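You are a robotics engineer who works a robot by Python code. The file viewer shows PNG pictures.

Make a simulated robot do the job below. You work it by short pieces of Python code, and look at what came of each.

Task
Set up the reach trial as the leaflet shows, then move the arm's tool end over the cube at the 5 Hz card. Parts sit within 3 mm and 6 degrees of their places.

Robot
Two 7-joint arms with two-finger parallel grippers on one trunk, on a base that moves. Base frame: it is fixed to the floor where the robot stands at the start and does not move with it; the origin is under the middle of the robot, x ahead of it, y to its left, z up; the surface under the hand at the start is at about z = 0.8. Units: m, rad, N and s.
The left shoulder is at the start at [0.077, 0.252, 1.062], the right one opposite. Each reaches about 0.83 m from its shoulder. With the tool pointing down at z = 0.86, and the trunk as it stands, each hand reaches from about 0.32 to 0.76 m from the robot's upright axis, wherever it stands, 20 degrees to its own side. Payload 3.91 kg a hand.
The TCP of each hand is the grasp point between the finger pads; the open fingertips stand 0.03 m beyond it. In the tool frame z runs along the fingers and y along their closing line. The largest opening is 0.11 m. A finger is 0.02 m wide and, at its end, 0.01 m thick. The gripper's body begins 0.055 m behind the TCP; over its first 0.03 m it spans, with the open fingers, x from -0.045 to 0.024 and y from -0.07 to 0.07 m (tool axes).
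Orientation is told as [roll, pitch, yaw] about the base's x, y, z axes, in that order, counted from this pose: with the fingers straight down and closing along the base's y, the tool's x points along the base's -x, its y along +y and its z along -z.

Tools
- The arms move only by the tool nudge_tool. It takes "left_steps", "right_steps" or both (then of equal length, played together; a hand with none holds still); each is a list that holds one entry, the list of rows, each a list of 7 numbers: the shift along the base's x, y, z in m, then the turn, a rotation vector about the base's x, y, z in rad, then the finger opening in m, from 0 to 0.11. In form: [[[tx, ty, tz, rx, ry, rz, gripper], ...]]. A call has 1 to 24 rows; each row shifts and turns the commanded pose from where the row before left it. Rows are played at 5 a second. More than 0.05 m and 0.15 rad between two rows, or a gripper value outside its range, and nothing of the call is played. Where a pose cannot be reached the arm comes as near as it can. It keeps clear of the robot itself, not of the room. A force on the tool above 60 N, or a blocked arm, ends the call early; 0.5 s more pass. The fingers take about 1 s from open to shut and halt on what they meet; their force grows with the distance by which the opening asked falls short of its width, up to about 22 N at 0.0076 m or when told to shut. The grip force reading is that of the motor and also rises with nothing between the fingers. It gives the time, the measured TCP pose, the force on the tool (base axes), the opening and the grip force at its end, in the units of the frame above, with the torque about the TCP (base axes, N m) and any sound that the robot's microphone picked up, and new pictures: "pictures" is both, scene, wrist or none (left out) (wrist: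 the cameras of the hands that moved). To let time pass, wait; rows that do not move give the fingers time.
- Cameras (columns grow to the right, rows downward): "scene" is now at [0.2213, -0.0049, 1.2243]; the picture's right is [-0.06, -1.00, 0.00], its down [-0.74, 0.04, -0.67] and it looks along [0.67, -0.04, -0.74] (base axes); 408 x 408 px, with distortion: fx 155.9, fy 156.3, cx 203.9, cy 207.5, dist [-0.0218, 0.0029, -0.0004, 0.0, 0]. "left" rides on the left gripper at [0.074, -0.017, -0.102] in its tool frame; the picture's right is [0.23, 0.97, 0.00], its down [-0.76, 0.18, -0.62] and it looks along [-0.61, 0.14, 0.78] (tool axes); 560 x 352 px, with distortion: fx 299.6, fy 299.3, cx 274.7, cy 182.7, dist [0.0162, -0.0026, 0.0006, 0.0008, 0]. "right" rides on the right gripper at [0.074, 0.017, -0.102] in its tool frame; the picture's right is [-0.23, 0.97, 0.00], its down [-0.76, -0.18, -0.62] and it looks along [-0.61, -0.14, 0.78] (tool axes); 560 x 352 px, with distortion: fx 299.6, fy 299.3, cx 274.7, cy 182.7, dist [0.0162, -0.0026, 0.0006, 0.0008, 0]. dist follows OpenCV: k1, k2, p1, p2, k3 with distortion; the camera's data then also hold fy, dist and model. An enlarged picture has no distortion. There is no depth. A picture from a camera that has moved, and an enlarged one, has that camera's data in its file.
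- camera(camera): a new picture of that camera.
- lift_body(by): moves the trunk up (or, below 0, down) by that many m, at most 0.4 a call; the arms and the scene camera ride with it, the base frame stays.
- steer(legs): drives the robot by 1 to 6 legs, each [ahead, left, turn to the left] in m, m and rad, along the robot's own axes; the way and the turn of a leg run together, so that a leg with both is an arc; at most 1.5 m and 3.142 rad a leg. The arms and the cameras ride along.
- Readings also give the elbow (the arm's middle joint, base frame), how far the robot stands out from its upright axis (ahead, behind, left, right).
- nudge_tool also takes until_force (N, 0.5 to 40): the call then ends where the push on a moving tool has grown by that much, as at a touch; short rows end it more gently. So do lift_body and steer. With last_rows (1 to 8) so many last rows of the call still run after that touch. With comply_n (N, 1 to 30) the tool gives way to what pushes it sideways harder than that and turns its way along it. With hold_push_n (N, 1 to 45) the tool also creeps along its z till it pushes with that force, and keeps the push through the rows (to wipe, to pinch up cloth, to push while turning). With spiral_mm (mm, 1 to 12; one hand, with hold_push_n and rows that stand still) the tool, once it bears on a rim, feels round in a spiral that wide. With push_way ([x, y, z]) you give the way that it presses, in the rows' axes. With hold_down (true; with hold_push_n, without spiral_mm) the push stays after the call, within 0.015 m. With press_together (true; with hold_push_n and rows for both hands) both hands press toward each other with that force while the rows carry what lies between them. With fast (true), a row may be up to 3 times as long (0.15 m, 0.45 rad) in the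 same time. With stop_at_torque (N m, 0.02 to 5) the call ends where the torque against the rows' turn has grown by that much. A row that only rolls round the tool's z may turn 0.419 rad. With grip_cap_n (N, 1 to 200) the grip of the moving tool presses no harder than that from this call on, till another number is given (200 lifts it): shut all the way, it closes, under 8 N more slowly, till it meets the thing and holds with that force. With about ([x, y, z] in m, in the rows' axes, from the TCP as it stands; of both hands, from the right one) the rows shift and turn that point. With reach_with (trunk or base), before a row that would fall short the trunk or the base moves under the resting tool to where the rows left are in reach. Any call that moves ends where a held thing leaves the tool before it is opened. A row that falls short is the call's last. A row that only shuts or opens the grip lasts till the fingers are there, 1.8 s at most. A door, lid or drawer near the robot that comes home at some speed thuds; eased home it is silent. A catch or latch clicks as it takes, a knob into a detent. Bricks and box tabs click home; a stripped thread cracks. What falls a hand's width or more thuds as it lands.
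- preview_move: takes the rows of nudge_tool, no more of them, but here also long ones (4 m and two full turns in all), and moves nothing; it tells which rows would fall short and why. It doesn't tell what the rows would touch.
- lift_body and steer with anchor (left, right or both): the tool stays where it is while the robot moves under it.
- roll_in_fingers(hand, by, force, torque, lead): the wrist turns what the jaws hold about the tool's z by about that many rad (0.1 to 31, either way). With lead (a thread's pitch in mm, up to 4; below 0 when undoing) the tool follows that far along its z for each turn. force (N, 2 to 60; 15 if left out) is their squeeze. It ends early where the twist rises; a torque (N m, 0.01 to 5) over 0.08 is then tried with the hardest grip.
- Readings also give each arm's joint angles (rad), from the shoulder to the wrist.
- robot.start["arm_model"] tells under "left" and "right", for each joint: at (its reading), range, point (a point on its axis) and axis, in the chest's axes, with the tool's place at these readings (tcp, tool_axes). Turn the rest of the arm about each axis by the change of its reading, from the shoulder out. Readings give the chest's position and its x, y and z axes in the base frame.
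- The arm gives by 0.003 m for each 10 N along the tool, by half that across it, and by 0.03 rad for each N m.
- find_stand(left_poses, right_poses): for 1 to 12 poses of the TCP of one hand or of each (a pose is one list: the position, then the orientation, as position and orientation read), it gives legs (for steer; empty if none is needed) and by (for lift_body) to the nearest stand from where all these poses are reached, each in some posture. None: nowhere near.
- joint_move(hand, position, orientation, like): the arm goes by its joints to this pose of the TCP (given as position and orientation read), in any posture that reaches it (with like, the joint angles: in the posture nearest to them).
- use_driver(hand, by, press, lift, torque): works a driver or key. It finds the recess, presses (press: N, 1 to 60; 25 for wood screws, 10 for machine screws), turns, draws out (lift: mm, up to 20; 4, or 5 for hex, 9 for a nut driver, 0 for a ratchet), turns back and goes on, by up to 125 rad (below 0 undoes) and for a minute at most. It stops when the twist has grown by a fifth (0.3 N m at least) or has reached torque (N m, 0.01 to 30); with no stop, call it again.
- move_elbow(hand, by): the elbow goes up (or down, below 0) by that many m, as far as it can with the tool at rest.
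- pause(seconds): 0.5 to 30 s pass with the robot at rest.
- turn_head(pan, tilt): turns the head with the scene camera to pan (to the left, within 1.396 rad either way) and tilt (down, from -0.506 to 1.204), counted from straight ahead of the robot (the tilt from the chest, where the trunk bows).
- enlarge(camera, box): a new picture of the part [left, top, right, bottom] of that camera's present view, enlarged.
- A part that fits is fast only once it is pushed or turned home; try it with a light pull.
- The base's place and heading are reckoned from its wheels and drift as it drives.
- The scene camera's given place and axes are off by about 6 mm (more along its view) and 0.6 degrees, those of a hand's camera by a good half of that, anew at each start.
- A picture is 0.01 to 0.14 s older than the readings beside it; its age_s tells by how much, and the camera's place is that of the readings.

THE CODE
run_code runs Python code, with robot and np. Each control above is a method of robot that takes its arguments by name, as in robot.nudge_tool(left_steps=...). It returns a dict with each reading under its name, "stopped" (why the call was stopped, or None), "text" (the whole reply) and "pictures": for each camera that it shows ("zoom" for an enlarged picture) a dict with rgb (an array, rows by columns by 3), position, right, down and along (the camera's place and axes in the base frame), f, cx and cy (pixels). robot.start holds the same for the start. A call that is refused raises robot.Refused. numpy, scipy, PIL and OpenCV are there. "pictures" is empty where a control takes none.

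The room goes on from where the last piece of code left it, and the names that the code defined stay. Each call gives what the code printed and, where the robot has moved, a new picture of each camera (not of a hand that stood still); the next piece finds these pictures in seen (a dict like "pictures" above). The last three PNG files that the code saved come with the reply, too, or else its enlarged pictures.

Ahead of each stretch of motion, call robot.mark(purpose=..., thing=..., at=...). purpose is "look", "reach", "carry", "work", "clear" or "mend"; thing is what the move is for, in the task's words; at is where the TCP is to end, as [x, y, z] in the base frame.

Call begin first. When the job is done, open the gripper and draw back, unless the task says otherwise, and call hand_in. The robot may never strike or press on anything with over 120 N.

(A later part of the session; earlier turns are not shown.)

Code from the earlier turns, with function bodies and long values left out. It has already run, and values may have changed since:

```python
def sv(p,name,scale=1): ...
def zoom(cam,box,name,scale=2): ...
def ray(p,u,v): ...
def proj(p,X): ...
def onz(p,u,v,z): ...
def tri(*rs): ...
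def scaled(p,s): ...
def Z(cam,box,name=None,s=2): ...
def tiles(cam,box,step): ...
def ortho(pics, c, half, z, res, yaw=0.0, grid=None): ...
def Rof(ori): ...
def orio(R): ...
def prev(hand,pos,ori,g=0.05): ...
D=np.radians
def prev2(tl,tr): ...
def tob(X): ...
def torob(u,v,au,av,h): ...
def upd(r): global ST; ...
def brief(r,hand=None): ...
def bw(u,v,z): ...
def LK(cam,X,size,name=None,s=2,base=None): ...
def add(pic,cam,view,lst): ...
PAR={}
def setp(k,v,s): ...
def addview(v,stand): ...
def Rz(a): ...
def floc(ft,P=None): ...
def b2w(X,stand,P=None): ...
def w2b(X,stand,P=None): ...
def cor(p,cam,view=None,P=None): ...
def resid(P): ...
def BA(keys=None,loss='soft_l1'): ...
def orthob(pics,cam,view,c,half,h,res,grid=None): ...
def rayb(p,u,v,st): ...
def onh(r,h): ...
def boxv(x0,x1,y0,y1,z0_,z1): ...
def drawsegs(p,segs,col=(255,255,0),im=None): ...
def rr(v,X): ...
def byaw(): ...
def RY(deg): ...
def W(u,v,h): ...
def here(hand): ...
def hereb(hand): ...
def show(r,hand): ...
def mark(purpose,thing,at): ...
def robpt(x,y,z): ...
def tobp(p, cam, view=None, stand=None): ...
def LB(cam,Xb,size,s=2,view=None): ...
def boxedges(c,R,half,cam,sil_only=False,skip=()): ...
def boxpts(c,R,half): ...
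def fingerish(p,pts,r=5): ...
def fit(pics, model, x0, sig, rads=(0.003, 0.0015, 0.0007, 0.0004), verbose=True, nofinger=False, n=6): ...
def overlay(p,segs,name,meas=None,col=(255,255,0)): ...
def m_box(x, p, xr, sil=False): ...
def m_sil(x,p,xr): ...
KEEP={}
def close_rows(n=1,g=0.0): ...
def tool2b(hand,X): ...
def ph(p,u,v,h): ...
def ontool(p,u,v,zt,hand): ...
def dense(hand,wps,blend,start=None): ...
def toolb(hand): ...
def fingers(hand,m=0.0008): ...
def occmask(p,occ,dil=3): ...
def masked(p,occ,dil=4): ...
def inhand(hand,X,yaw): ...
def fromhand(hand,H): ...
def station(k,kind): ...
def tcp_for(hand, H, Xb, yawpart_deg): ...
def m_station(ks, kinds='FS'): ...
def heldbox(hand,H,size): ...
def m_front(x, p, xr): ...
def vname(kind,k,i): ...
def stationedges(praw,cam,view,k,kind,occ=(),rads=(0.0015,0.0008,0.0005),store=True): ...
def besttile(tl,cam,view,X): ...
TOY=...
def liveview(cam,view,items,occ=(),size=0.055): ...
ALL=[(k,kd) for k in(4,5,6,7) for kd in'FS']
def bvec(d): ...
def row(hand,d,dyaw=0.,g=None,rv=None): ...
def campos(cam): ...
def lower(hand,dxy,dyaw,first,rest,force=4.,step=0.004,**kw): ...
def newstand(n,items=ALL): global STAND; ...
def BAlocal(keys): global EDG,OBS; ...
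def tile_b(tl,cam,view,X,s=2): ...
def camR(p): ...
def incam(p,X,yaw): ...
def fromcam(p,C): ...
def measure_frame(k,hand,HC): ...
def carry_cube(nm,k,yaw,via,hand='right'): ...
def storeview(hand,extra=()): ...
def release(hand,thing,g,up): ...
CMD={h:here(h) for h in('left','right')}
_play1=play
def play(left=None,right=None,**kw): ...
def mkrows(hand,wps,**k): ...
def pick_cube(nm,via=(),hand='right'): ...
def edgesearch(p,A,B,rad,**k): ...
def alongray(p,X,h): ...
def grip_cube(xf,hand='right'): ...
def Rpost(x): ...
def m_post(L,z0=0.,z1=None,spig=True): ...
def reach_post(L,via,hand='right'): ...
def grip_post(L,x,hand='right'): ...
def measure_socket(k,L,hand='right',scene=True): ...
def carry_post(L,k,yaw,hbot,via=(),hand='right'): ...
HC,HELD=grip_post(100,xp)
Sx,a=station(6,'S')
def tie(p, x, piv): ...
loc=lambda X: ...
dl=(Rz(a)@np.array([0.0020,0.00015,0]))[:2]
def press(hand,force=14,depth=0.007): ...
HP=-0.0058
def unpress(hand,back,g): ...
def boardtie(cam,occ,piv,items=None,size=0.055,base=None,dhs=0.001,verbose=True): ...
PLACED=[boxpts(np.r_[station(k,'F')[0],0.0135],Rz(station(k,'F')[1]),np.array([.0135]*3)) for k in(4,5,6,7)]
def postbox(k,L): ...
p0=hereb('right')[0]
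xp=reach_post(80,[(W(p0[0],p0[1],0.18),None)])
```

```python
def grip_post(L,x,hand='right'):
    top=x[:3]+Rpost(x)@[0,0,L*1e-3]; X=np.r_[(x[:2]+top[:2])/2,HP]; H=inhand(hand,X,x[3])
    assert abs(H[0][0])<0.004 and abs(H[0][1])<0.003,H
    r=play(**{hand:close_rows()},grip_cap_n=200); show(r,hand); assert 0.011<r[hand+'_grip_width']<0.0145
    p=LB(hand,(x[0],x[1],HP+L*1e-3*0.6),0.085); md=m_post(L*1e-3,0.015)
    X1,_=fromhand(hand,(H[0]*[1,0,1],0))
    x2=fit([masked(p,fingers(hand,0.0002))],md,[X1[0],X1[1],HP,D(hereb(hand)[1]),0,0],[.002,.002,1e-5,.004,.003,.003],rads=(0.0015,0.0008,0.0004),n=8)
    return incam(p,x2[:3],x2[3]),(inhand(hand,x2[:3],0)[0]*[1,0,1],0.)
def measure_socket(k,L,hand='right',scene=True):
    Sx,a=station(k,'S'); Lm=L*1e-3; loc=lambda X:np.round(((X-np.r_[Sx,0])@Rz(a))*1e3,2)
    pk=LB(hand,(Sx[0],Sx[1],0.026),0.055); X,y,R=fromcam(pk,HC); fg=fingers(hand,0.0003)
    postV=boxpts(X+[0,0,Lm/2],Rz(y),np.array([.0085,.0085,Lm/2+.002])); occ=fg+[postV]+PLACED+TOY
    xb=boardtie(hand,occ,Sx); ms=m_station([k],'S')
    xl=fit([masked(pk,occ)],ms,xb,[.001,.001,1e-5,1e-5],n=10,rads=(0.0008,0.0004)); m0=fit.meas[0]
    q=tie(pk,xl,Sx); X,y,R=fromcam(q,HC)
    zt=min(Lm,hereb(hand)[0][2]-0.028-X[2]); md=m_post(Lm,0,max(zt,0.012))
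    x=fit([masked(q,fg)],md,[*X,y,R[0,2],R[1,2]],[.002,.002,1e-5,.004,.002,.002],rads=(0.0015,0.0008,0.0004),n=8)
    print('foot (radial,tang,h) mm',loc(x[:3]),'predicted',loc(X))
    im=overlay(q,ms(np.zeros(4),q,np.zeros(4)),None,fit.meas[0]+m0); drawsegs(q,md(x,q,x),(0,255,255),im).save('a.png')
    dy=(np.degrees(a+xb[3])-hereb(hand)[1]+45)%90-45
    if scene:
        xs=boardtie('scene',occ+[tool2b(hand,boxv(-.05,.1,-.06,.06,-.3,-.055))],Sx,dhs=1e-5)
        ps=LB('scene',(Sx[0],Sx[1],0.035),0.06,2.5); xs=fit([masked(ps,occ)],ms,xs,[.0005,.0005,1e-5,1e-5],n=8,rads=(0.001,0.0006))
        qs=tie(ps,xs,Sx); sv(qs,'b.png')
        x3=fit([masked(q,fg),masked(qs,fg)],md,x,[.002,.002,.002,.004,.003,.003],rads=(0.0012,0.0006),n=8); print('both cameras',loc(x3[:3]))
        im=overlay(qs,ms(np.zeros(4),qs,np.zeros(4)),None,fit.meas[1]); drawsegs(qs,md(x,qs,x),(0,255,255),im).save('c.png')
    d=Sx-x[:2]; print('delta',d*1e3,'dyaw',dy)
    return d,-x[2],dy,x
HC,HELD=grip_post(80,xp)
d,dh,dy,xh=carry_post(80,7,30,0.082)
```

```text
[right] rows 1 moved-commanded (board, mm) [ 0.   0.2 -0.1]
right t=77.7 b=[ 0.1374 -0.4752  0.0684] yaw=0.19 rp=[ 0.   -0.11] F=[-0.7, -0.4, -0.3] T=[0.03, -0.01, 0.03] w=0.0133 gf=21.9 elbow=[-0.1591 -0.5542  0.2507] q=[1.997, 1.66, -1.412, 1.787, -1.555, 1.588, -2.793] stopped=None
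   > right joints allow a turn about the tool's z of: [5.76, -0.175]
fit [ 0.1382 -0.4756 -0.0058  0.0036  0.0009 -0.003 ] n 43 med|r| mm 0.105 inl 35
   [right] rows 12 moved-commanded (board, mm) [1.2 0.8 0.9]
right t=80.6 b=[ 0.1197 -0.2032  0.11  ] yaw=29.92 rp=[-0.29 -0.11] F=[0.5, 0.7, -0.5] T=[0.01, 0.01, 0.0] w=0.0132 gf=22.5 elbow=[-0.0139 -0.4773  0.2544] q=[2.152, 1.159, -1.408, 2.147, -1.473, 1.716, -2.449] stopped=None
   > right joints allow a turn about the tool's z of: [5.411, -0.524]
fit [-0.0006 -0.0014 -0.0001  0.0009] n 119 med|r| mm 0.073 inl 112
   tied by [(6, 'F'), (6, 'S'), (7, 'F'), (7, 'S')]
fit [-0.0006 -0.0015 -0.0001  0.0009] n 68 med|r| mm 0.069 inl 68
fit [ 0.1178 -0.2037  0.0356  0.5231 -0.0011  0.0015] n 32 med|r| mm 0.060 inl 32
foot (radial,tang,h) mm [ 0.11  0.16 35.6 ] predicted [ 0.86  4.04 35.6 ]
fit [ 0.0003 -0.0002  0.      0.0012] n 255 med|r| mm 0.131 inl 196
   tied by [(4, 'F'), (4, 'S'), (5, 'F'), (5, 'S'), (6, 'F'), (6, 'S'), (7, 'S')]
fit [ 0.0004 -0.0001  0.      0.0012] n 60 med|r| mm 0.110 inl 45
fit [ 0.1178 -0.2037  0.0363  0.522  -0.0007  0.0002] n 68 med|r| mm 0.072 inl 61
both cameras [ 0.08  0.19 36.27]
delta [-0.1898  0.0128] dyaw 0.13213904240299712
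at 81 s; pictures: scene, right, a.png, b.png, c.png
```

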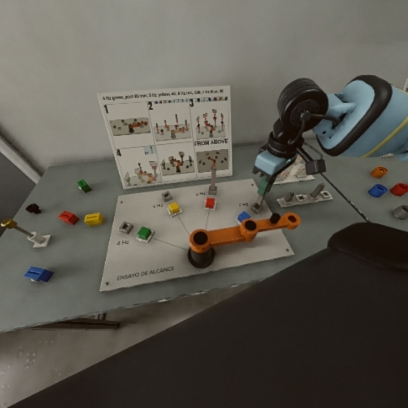

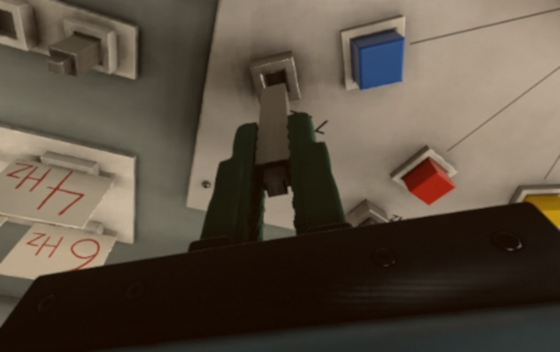

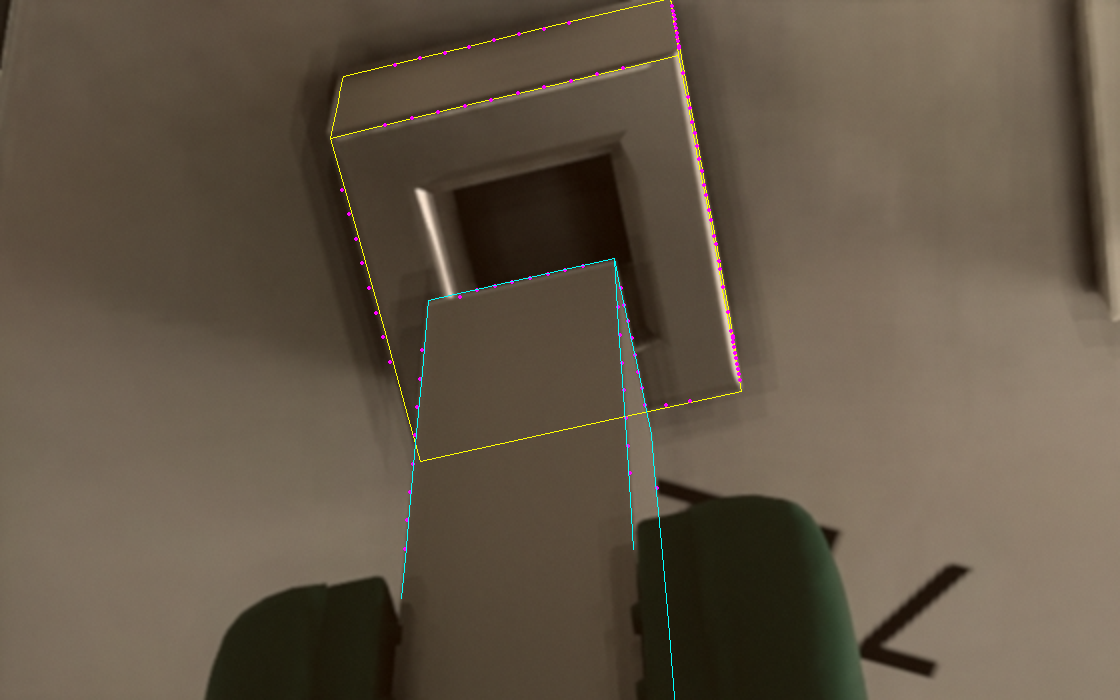

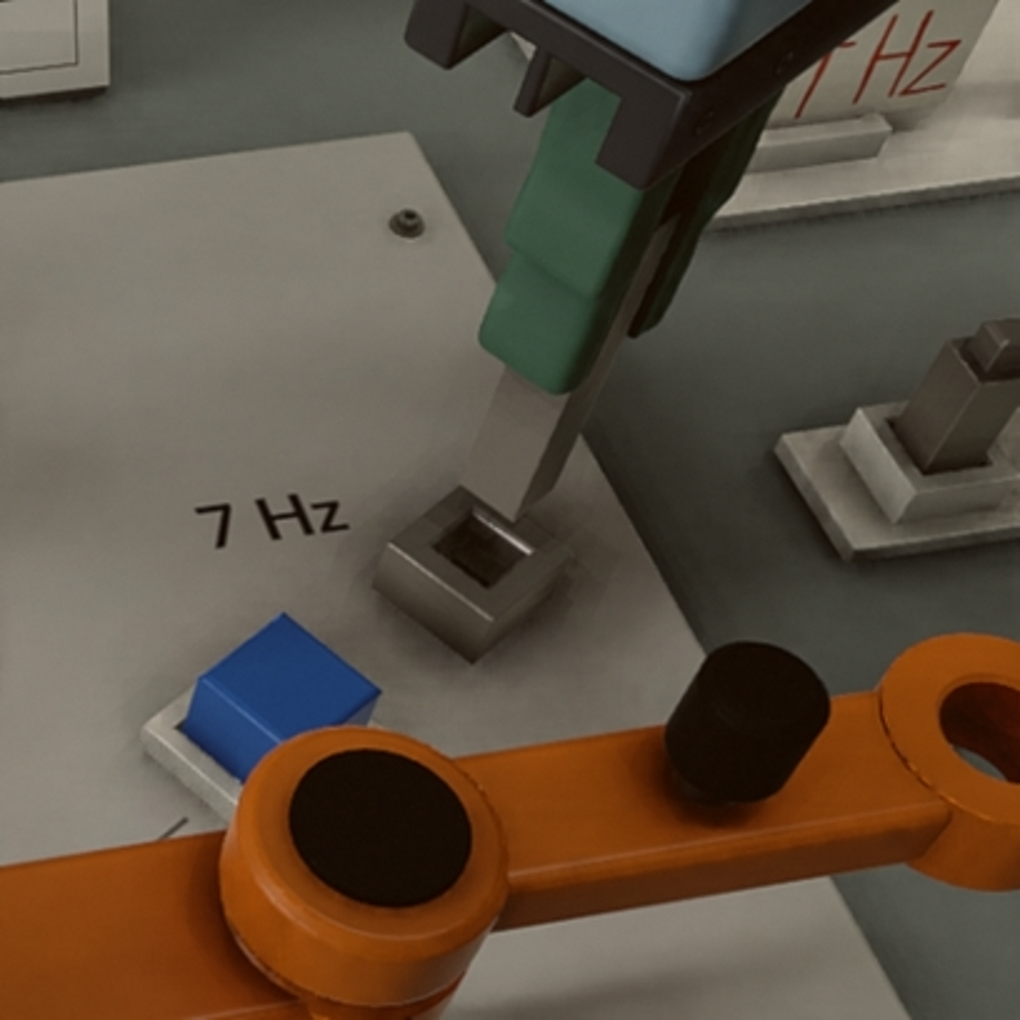

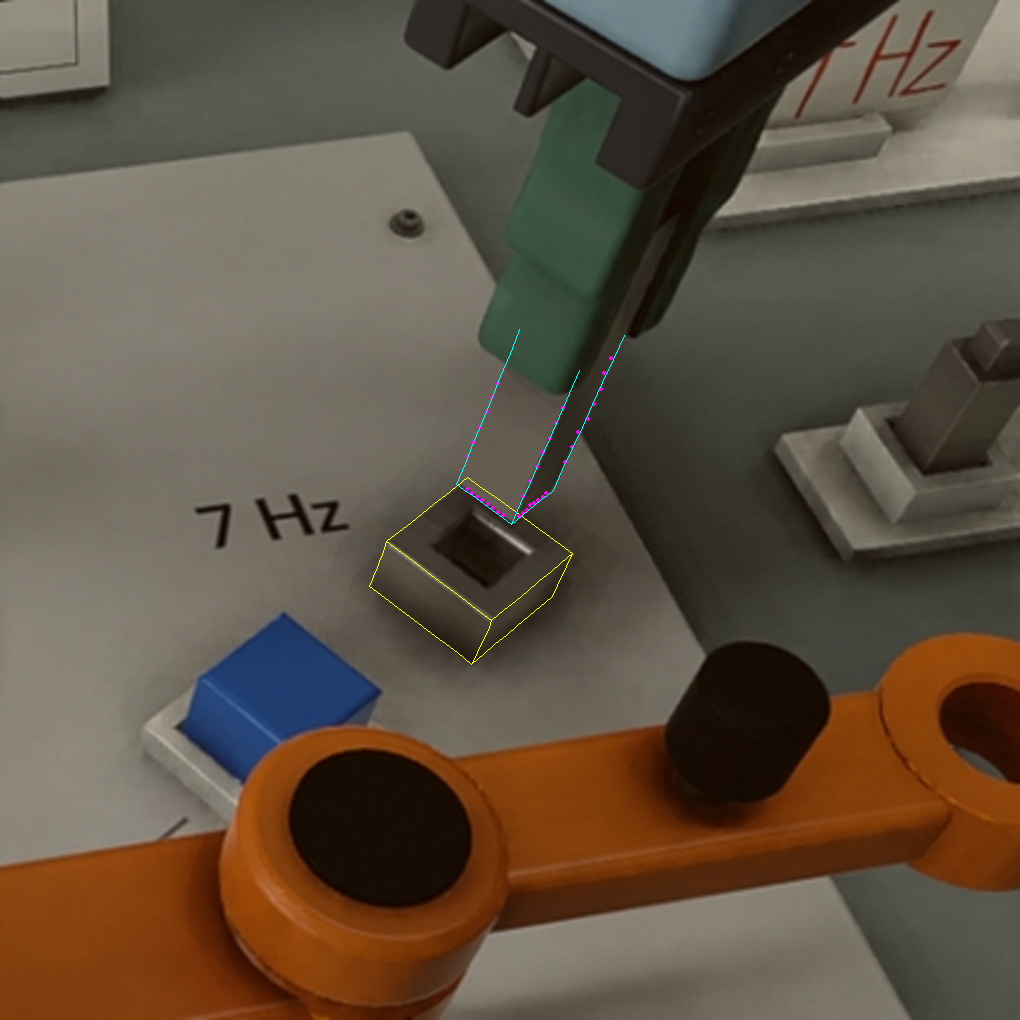

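```python
Sx,a=station(7,'S')
r=lower('right',d,0,0.012,0.036-0.012+0.008,force=10)
sv(LB('scene',(Sx[0],Sx[1],0.03),0.08),'b.png')
```

```text
[right] rows 10 moved-commanded (board, mm) [-1.   0.2  8.6]
right t=83.3 b=[ 0.1184 -0.2029  0.0746] yaw=29.92 rp=[-0.29 -0.17] F=[0.4, 0.2, 0.9] T=[0.01, -0.09, 0.04] w=0.0132 gf=22.2 elbow=[-0.0162 -0.4797  0.2395] q=[2.072, 1.171, -1.433, 2.162, -1.552, 1.649, -2.454] stopped=stopped in row 10 (right hand): the force on the tool changed by as much as was asked; the commanded pose now lies on the row's line, as far along as the tool got
   > right joints allow a turn about the tool's z of: [5.411, -0.524]
   > stopped in row 10 (right hand): the force on the tool changed by as much as was asked; the commanded pose now lies on the row's line, as far along as the tool got
   went (mm): camera [  0.2   0.7 -37.6] tcp [ -1.2   0.3 -35.4]
at 83 s; pictures: scene, right, b.png
```

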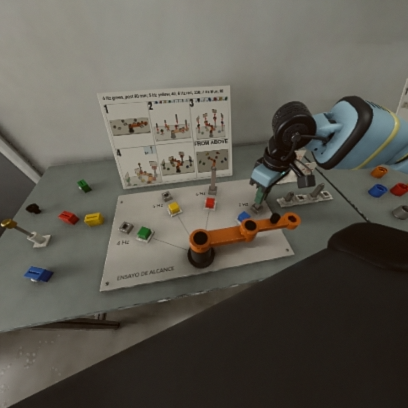

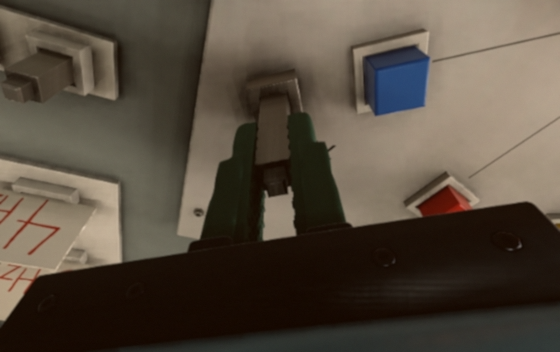

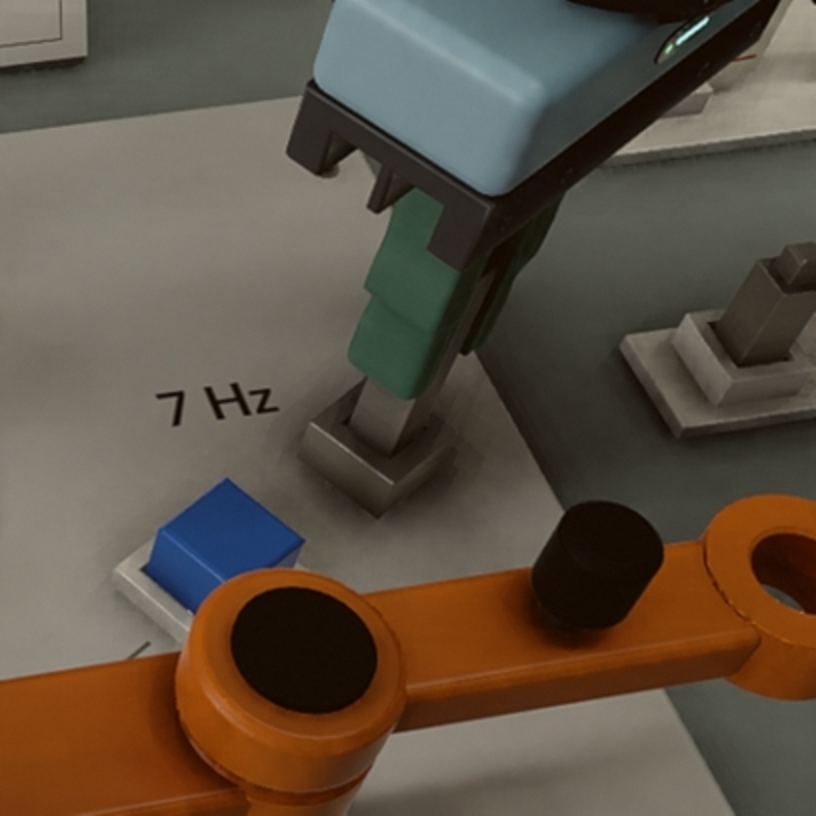

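```python
PLACED.append(postbox(7,80))
up=release('right','80 mm post',0.036,0.155)
xp=reach_post(60,[up])
HC,HELD=grip_post(60,xp)
d,dh,dy,xh=carry_post(60,4,-30,0.115,via=[(0.12,-0.1,0.12,-15)])
```

```text
[right] rows 1 moved-commanded (board, mm) [ 1.2 -1.5  0. ]
   [right] rows 11 moved-commanded (board, mm) [-1.1  1.3 -0.8]
right t=86.5 b=[ 0.136  -0.4248  0.0542] yaw=0.30 rp=[0.   0.29] F=[0.5, 0.8, -0.5] T=[0.02, 0.0, 0.02] w=0.0363 gf=0.2 elbow=[-0.1447 -0.5513  0.2484] q=[1.929, 1.613, -1.374, 1.899, -1.564, 1.56, -2.637] stopped=None
   > right joints allow a turn about the tool's z of: [5.585, -0.349]
fit [ 0.1348 -0.4246 -0.0079  0.0024  0.0186  0.0004] n 97 med|r| mm 0.065 inl 94
in tool (array([0.0009, 0.0002, 0.0621]), np.float64(-0.002857703443072509)) [0.1362 1.0659 0.0219]
   [right] rows 1 moved-commanded (board, mm) [-0.   0.1  0. ]
right t=87.3 b=[ 0.136  -0.4247  0.0542] yaw=0.30 rp=[0.   0.29] F=[0.2, 0.0, 0.2] T=[0.0, 0.0, 0.01] w=0.0133 gf=22.1 elbow=[-0.1447 -0.5513  0.2484] q=[1.929, 1.613, -1.374, 1.899, -1.564, 1.56, -2.637] stopped=None
   > right joints allow a turn about the tool's z of: [5.585, -0.349]
fit [ 0.1355 -0.4241 -0.0058  0.005  -0.0004  0.0001] n 20 med|r| mm 0.130 inl 18
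   [right] rows 21 moved-commanded (board, mm) [-0.6 -1.4 -0.1]
right t=92.0 b=[0.1174 0.2027 0.0954] yaw=-29.84 rp=[0.34 0.  ] F=[0.0, -0.3, -0.1] T=[0.01, 0.01, 0.02] w=0.0133 gf=21.9 elbow=[ 0.0719 -0.1052  0.2712] q=[2.215, -0.065, -1.546, 1.243, -1.506, 1.607, -1.089] stopped=None
   > right joints allow a turn about the tool's z of: [4.014, -1.92]
fit [ 0.0009  0.0004  0.0012 -0.0016] n 84 med|r| mm 0.044 inl 78
   tied by [(4, 'F'), (4, 'S'), (5, 'F')]
fit [ 0.001   0.0004  0.0012 -0.0016] n 73 med|r| mm 0.041 inl 73
fit [ 0.1169  0.2033  0.0363 -0.5216 -0.0058 -0.0016] n 25 med|r| mm 0.016 inl 24
foot (radial,tang,h) mm [-0.72  0.2  36.27] predicted [-0.33 -0.31 36.27]
fit [-0.0002 -0.0002  0.      0.001 ] n 256 med|r| mm 0.106 inl 206
   tied by [(4, 'F'), (4, 'S'), (5, 'F'), (5, 'S'), (6, 'F'), (6, 'S'), (7, 'F'), (7, 'S')]
fit [ 0.     -0.0001  0.      0.001 ] n 63 med|r| mm 0.161 inl 47
fit [ 0.1169  0.2032  0.0363 -0.5242 -0.0059 -0.003 ] n 55 med|r| mm 0.042 inl 46
both cameras [-0.72  0.17 36.29]
delta [0.5358 0.5194] dyaw -0.21117677776607024
at 92 s; pictures: scene, right, a.png, b.png, c.png
```

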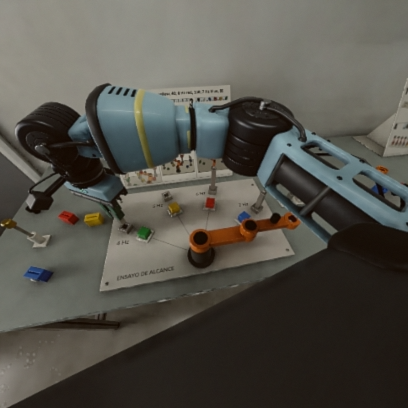

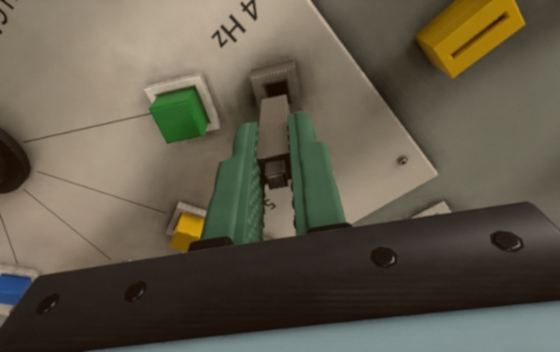

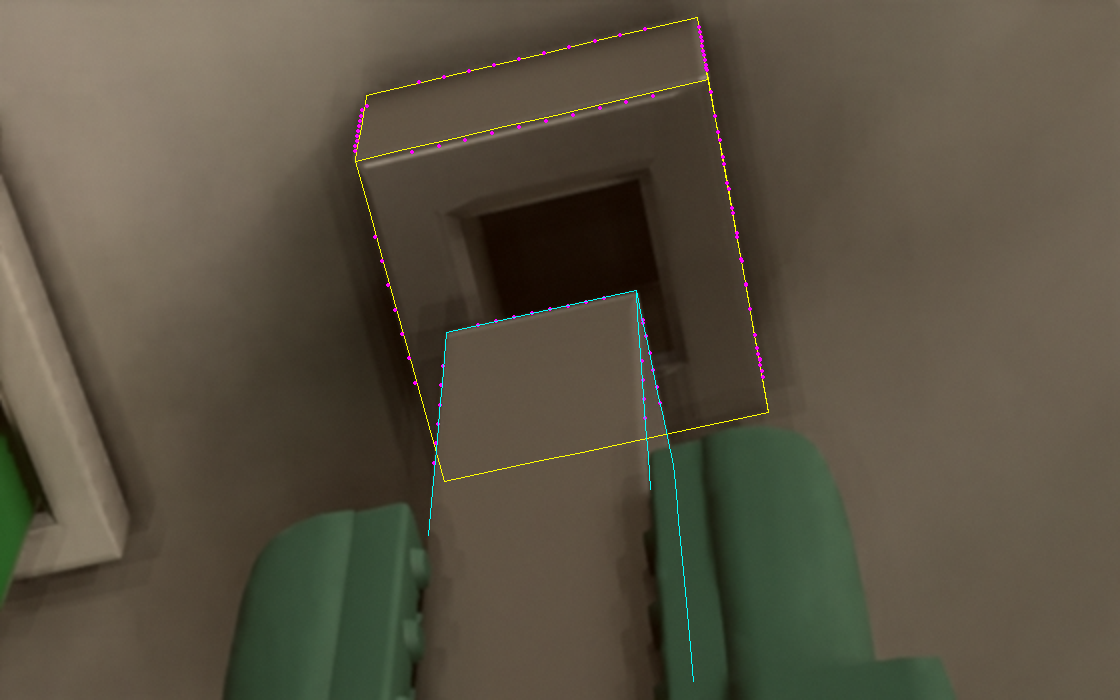

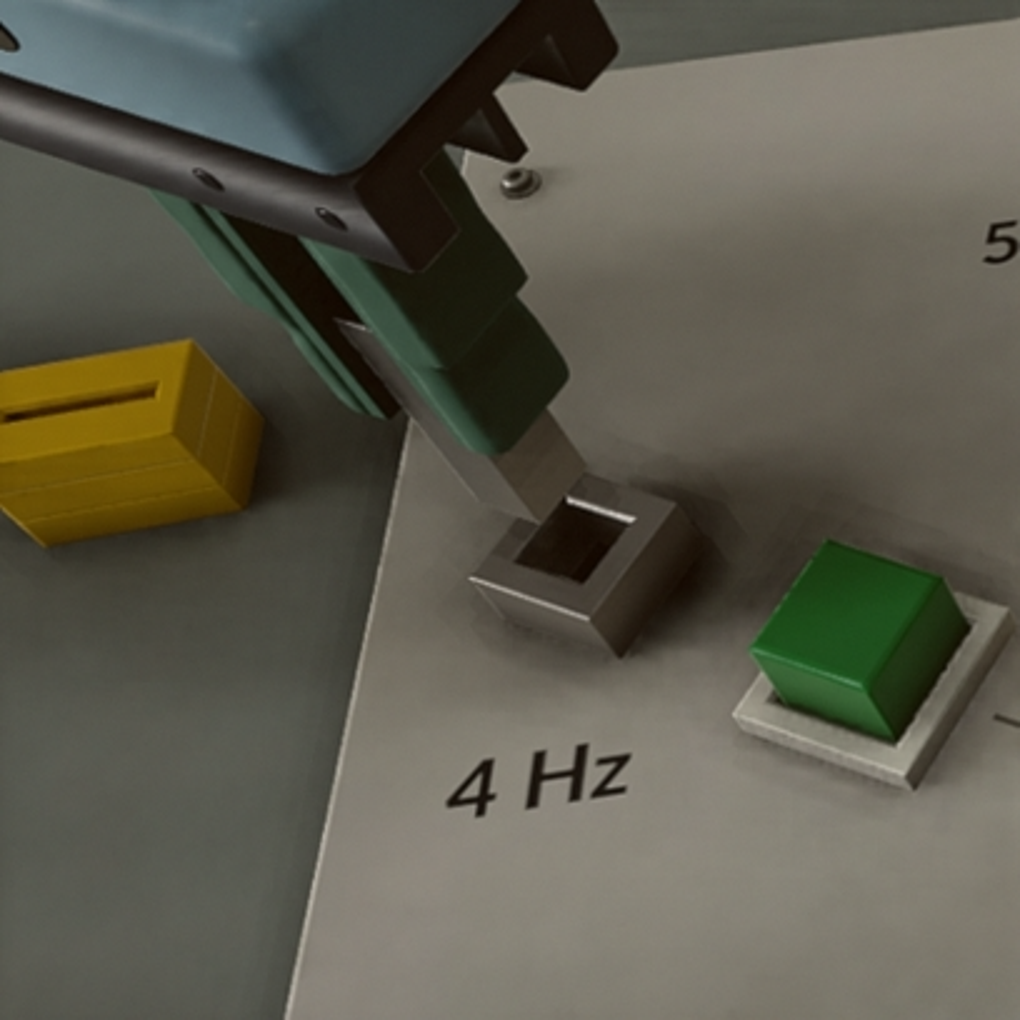

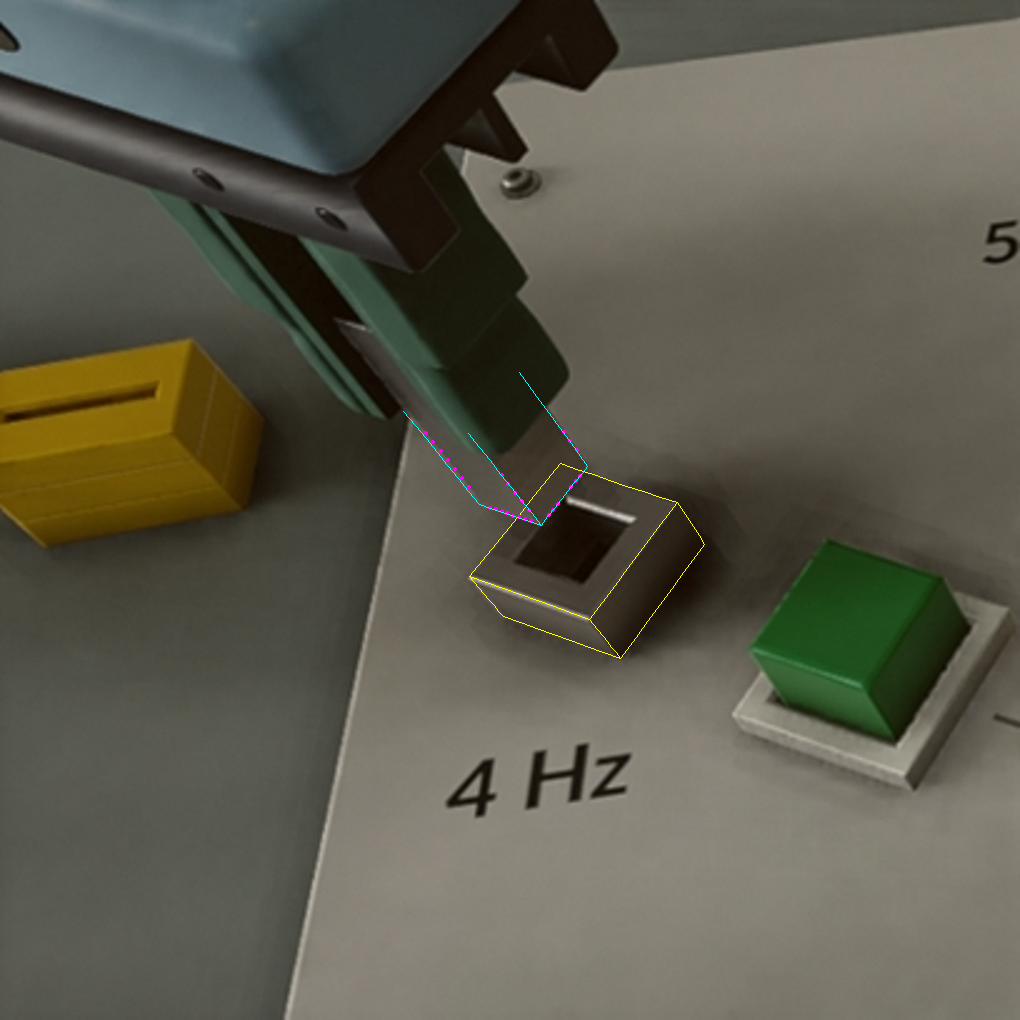

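```python
Sx,a=station(4,'S')
KEEP['R_yellowhead']=LB('right',(0.17,0.30,0.01),0.07)
r=lower('right',d,0,0.012,0.036-0.012+0.008,force=10)
sv(LB('scene',(Sx[0],Sx[1],0.03),0.08),'b.png')
```

```text
[right] rows 10 moved-commanded (board, mm) [-0.6 -0.2  8.3]
right t=94.7 b=[0.1173 0.203  0.0597] yaw=-29.72 rp=[0.29 0.17] F=[-1.8, 1.6, 1.8] T=[0.06, 0.14, 0.01] w=0.0133 gf=22.2 elbow=[ 0.0744 -0.1043  0.2505] q=[2.159, -0.066, -1.583, 1.239, -1.545, 1.559, -1.094] stopped=stopped in row 10 (right hand): the force on the tool changed by as much as was asked; the commanded pose now lies on the row's line, as far along as the tool got
   > right joints allow a turn about the tool's z of: [4.014, -1.92]
   > stopped in row 10 (right hand): the force on the tool changed by as much as was asked; the commanded pose now lies on the row's line, as far along as the tool got
   went (mm): camera [ -1.1  -0.3 -36. ] tcp [ -0.1   0.3 -35.7]
at 95 s; pictures: scene, right, b.png
```

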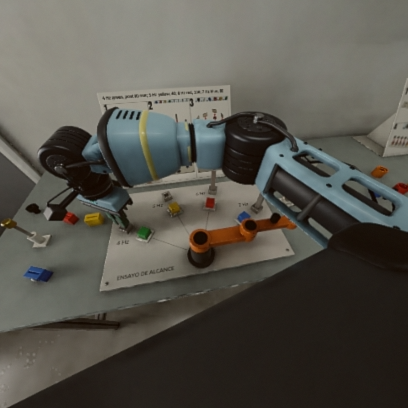

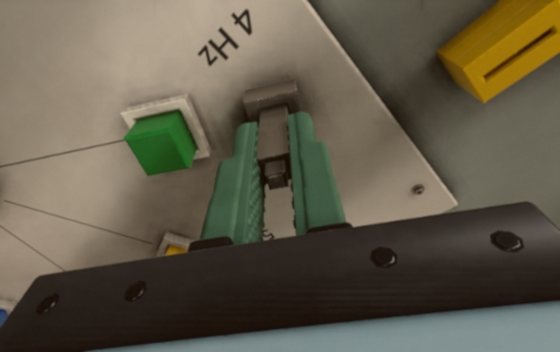

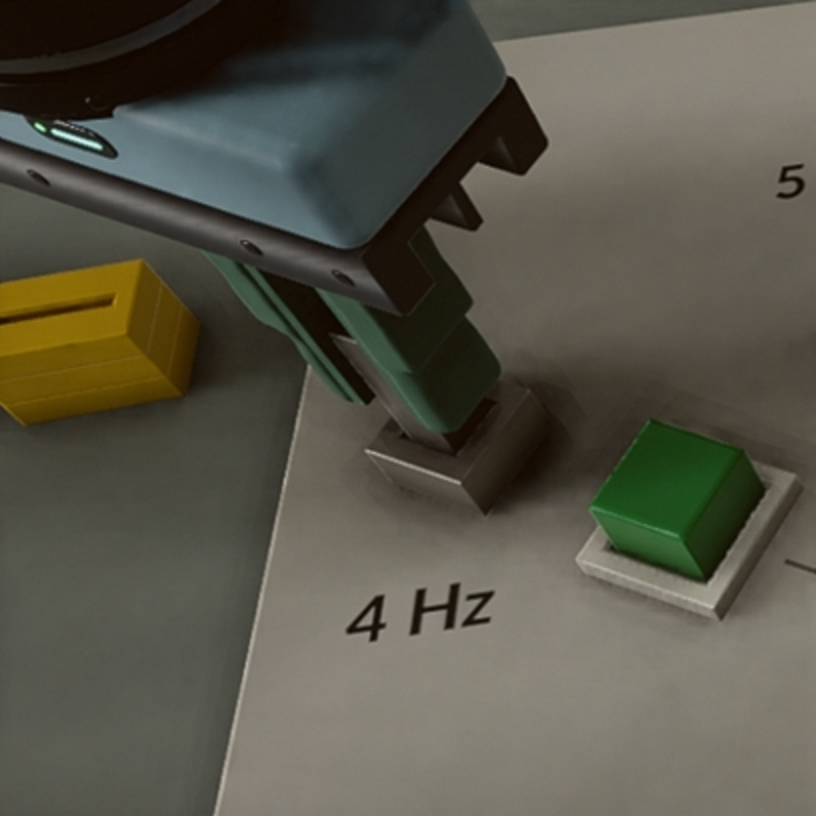

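```python
PLACED.append(postbox(4,60))
up=release('right','60 mm post',0.036,0.16)
xp=reach_post(40,[up,(W(0.118,-0.23,0.165),RY(-5))])
HC,HELD=grip_post(40,xp)
d,dh,dy,xh=carry_post(40,5,20,0.12,via=[(0.145,-0.06,0.125,10)])
```

```text
[right] rows 1 moved-commanded (board, mm) [2.4 0.2 1.2]
   [right] rows 18 moved-commanded (board, mm) [-1.3  1.  -1.5]
right t=99.2 b=[ 0.1361 -0.3247  0.0417] yaw=-0.04 rp=[ 0.06 -0.06] F=[0.1, 0.1, 0.4] T=[0.0, 0.0, 0.02] w=0.0364 gf=0.0 elbow=[-0.0976 -0.5282  0.2392] q=[1.927, 1.45, -1.395, 2.051, -1.607, 1.553, -2.321] stopped=None
   > right joints allow a turn about the tool's z of: [5.236, -0.698]
fit [ 0.1352 -0.3261 -0.0063  0.0006 -0.0069  0.0046] n 96 med|r| mm 0.052 inl 87
in tool (array([ 0.0009, -0.0015,  0.048 ]), np.float64(0.001400762849936244)) [ 0.0364 -0.3979  0.2632]
   [right] rows 1 moved-commanded (board, mm) [-0.8 -1.2  2. ]
right t=100.0 b=[ 0.1353 -0.3259  0.0437] yaw=-0.04 rp=[ 0.06 -0.06] F=[-1.0, 0.1, 0.1] T=[0.01, -0.02, -0.01] w=0.013 gf=21.9 elbow=[-0.0976 -0.5282  0.2392] q=[1.929, 1.45, -1.393, 2.051, -1.606, 1.557, -2.321] stopped=None
   > right joints allow a turn about the tool's z of: [5.236, -0.698]
fit [ 0.1343 -0.3253 -0.0058 -0.0005 -0.0004 -0.    ] n 25 med|r| mm 0.124 inl 24
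   [right] rows 17 moved-commanded (board, mm) [ 0.7  0.4 -0.3]
right t=103.9 b=[0.2224 0.0802 0.087 ] yaw=19.84 rp=[ 0.11 -0.29] F=[0.4, -0.2, 0.0] T=[-0.01, 0.0, 0.0] w=0.013 gf=22.1 elbow=[ 0.0972 -0.2048  0.2587] q=[2.183, 0.243, -1.539, 1.272, -1.545, 1.62, -2.234] stopped=None
   > right joints allow a turn about the tool's z of: [5.236, -0.698]
numpy/_core/fromnumeric.py:3860: RuntimeWarning: Mean of empty slice.
  return _methods._mean(a, axis=axis, dtype=dtype,
numpy/_core/_methods.py:144: RuntimeWarning: invalid value encountered in scalar divide
  ret = ret.dtype.type(ret / rcount)
fit [0. 0. 0. 0.] n 0 med|r| mm nan inl 0
   tied by []
fit [-0.0012 -0.0003  0.      0.    ] n 55 med|r| mm 0.035 inl 51
fit [ 0.2228  0.0794  0.0375  0.3452 -0.0034 -0.0009] n 18 med|r| mm 0.017 inl 17
foot (radial,tang,h) mm [ 1.28 -1.43 37.46] predicted [ 0.92 -1.15 37.46]
fit [-0.0001 -0.     -0.      0.001 ] n 250 med|r| mm 0.130 inl 183
   tied by [(4, 'F'), (4, 'S'), (5, 'F'), (5, 'S'), (6, 'F'), (6, 'S'), (7, 'S')]
fit [-0.0001  0.0001 -0.      0.001 ] n 62 med|r| mm 0.085 inl 50
fit [ 0.2218  0.0794  0.0394  0.3456 -0.0033 -0.001 ] n 43 med|r| mm 0.072 inl 41
both cameras [ 0.41 -1.11 39.43]
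delta [-1.6942  0.9057] dyaw 0.13396983768542725
at 104 s; pictures: scene, right, a.png, b.png, c.png
```

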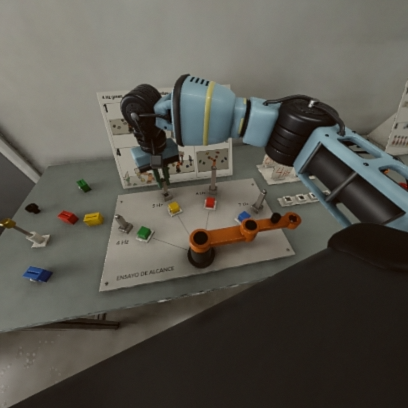

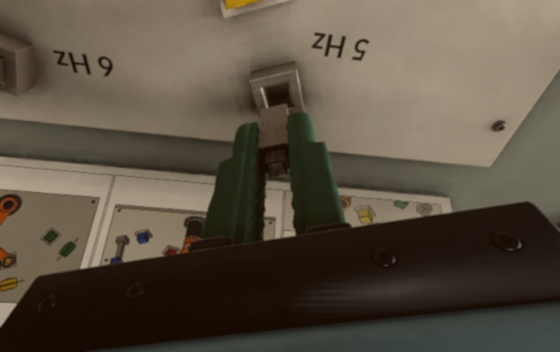

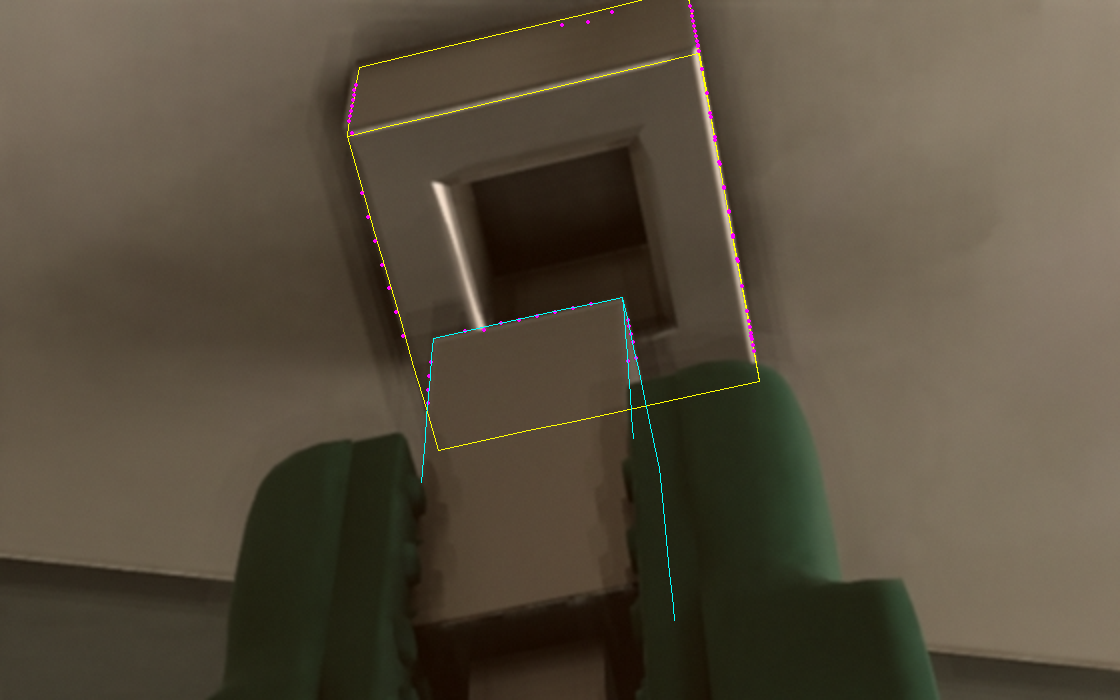

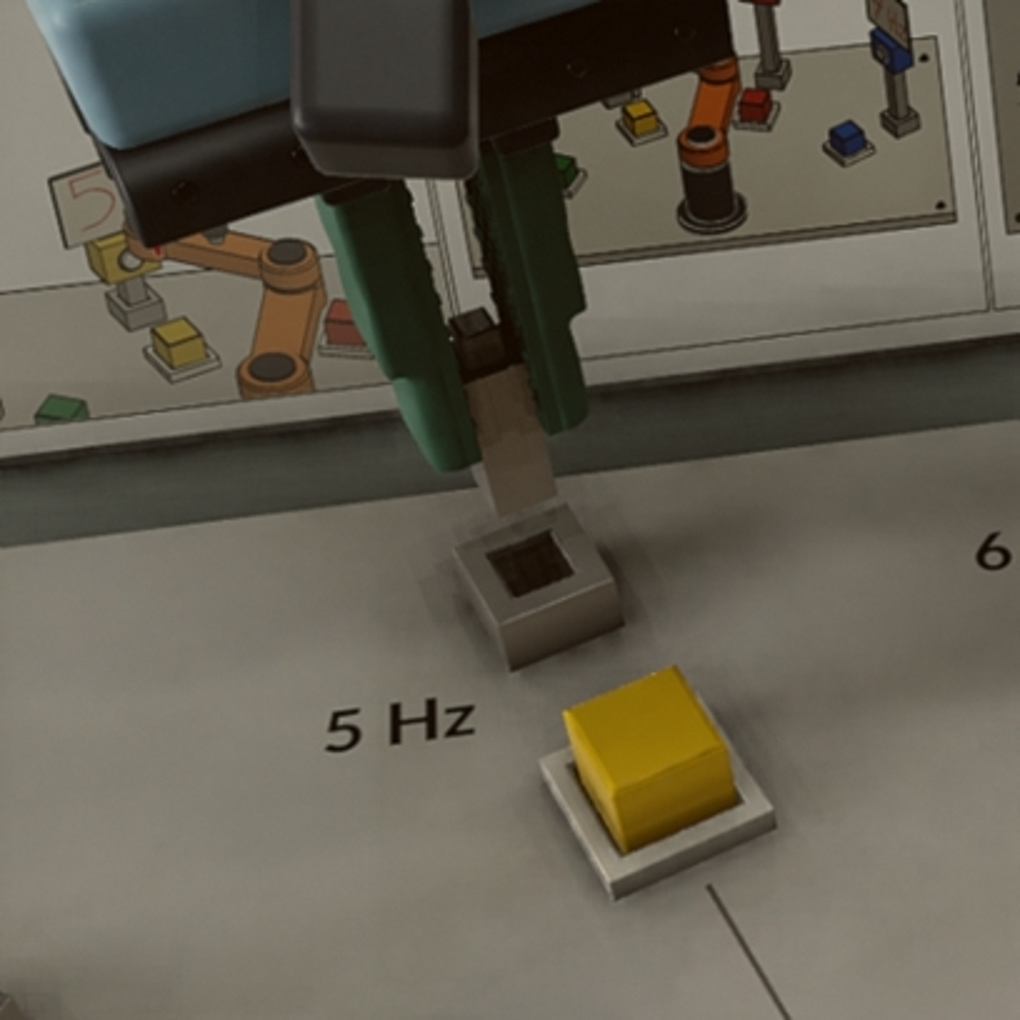

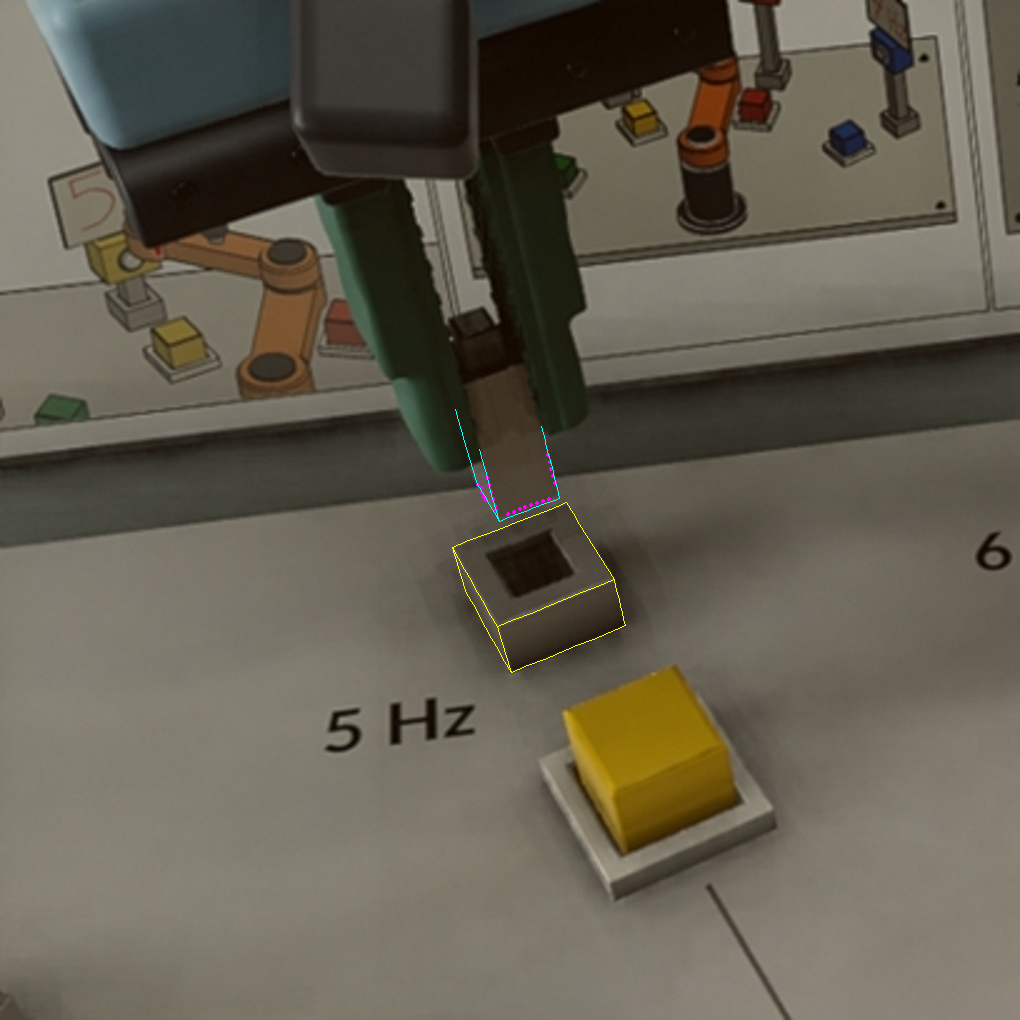

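```python
Sx,a=station(5,'S')
r=lower('right',(Rz(a)@np.array([-0.0006,0.0012,0]))[:2],0,0.014,0.039-0.014+0.007,force=10)
sv(LB('scene',(Sx[0],Sx[1],0.03),0.08),'b.png'); sv(LB('right',(Sx[0],Sx[1],0.02),0.055),'a.png')
```

```text
[right] rows 10 moved-commanded (board, mm) [-0.1 -0.6  9.3]
right t=106.7 b=[0.2213 0.0805 0.0503] yaw=19.95 rp=[ 0.11 -0.11] F=[-1.1, 0.8, 1.5] T=[-0.02, 0.08, 0.0] w=0.013 gf=22.2 elbow=[ 0.0989 -0.2024  0.2399] q=[2.128, 0.243, -1.566, 1.281, -1.583, 1.567, -2.229] stopped=stopped in row 10 (right hand): the force on the tool changed by as much as was asked; the commanded pose now lies on the row's line, as far along as the tool got
   > right joints allow a turn about the tool's z of: [5.236, -0.698]
   > stopped in row 10 (right hand): the force on the tool changed by as much as was asked; the commanded pose now lies on the row's line, as far along as the tool got
   went (mm): camera [ -1.3   2.2 -36.1] tcp [ -1.    0.3 -36.7]
at 107 s; pictures: scene, right, b.png, a.png
```

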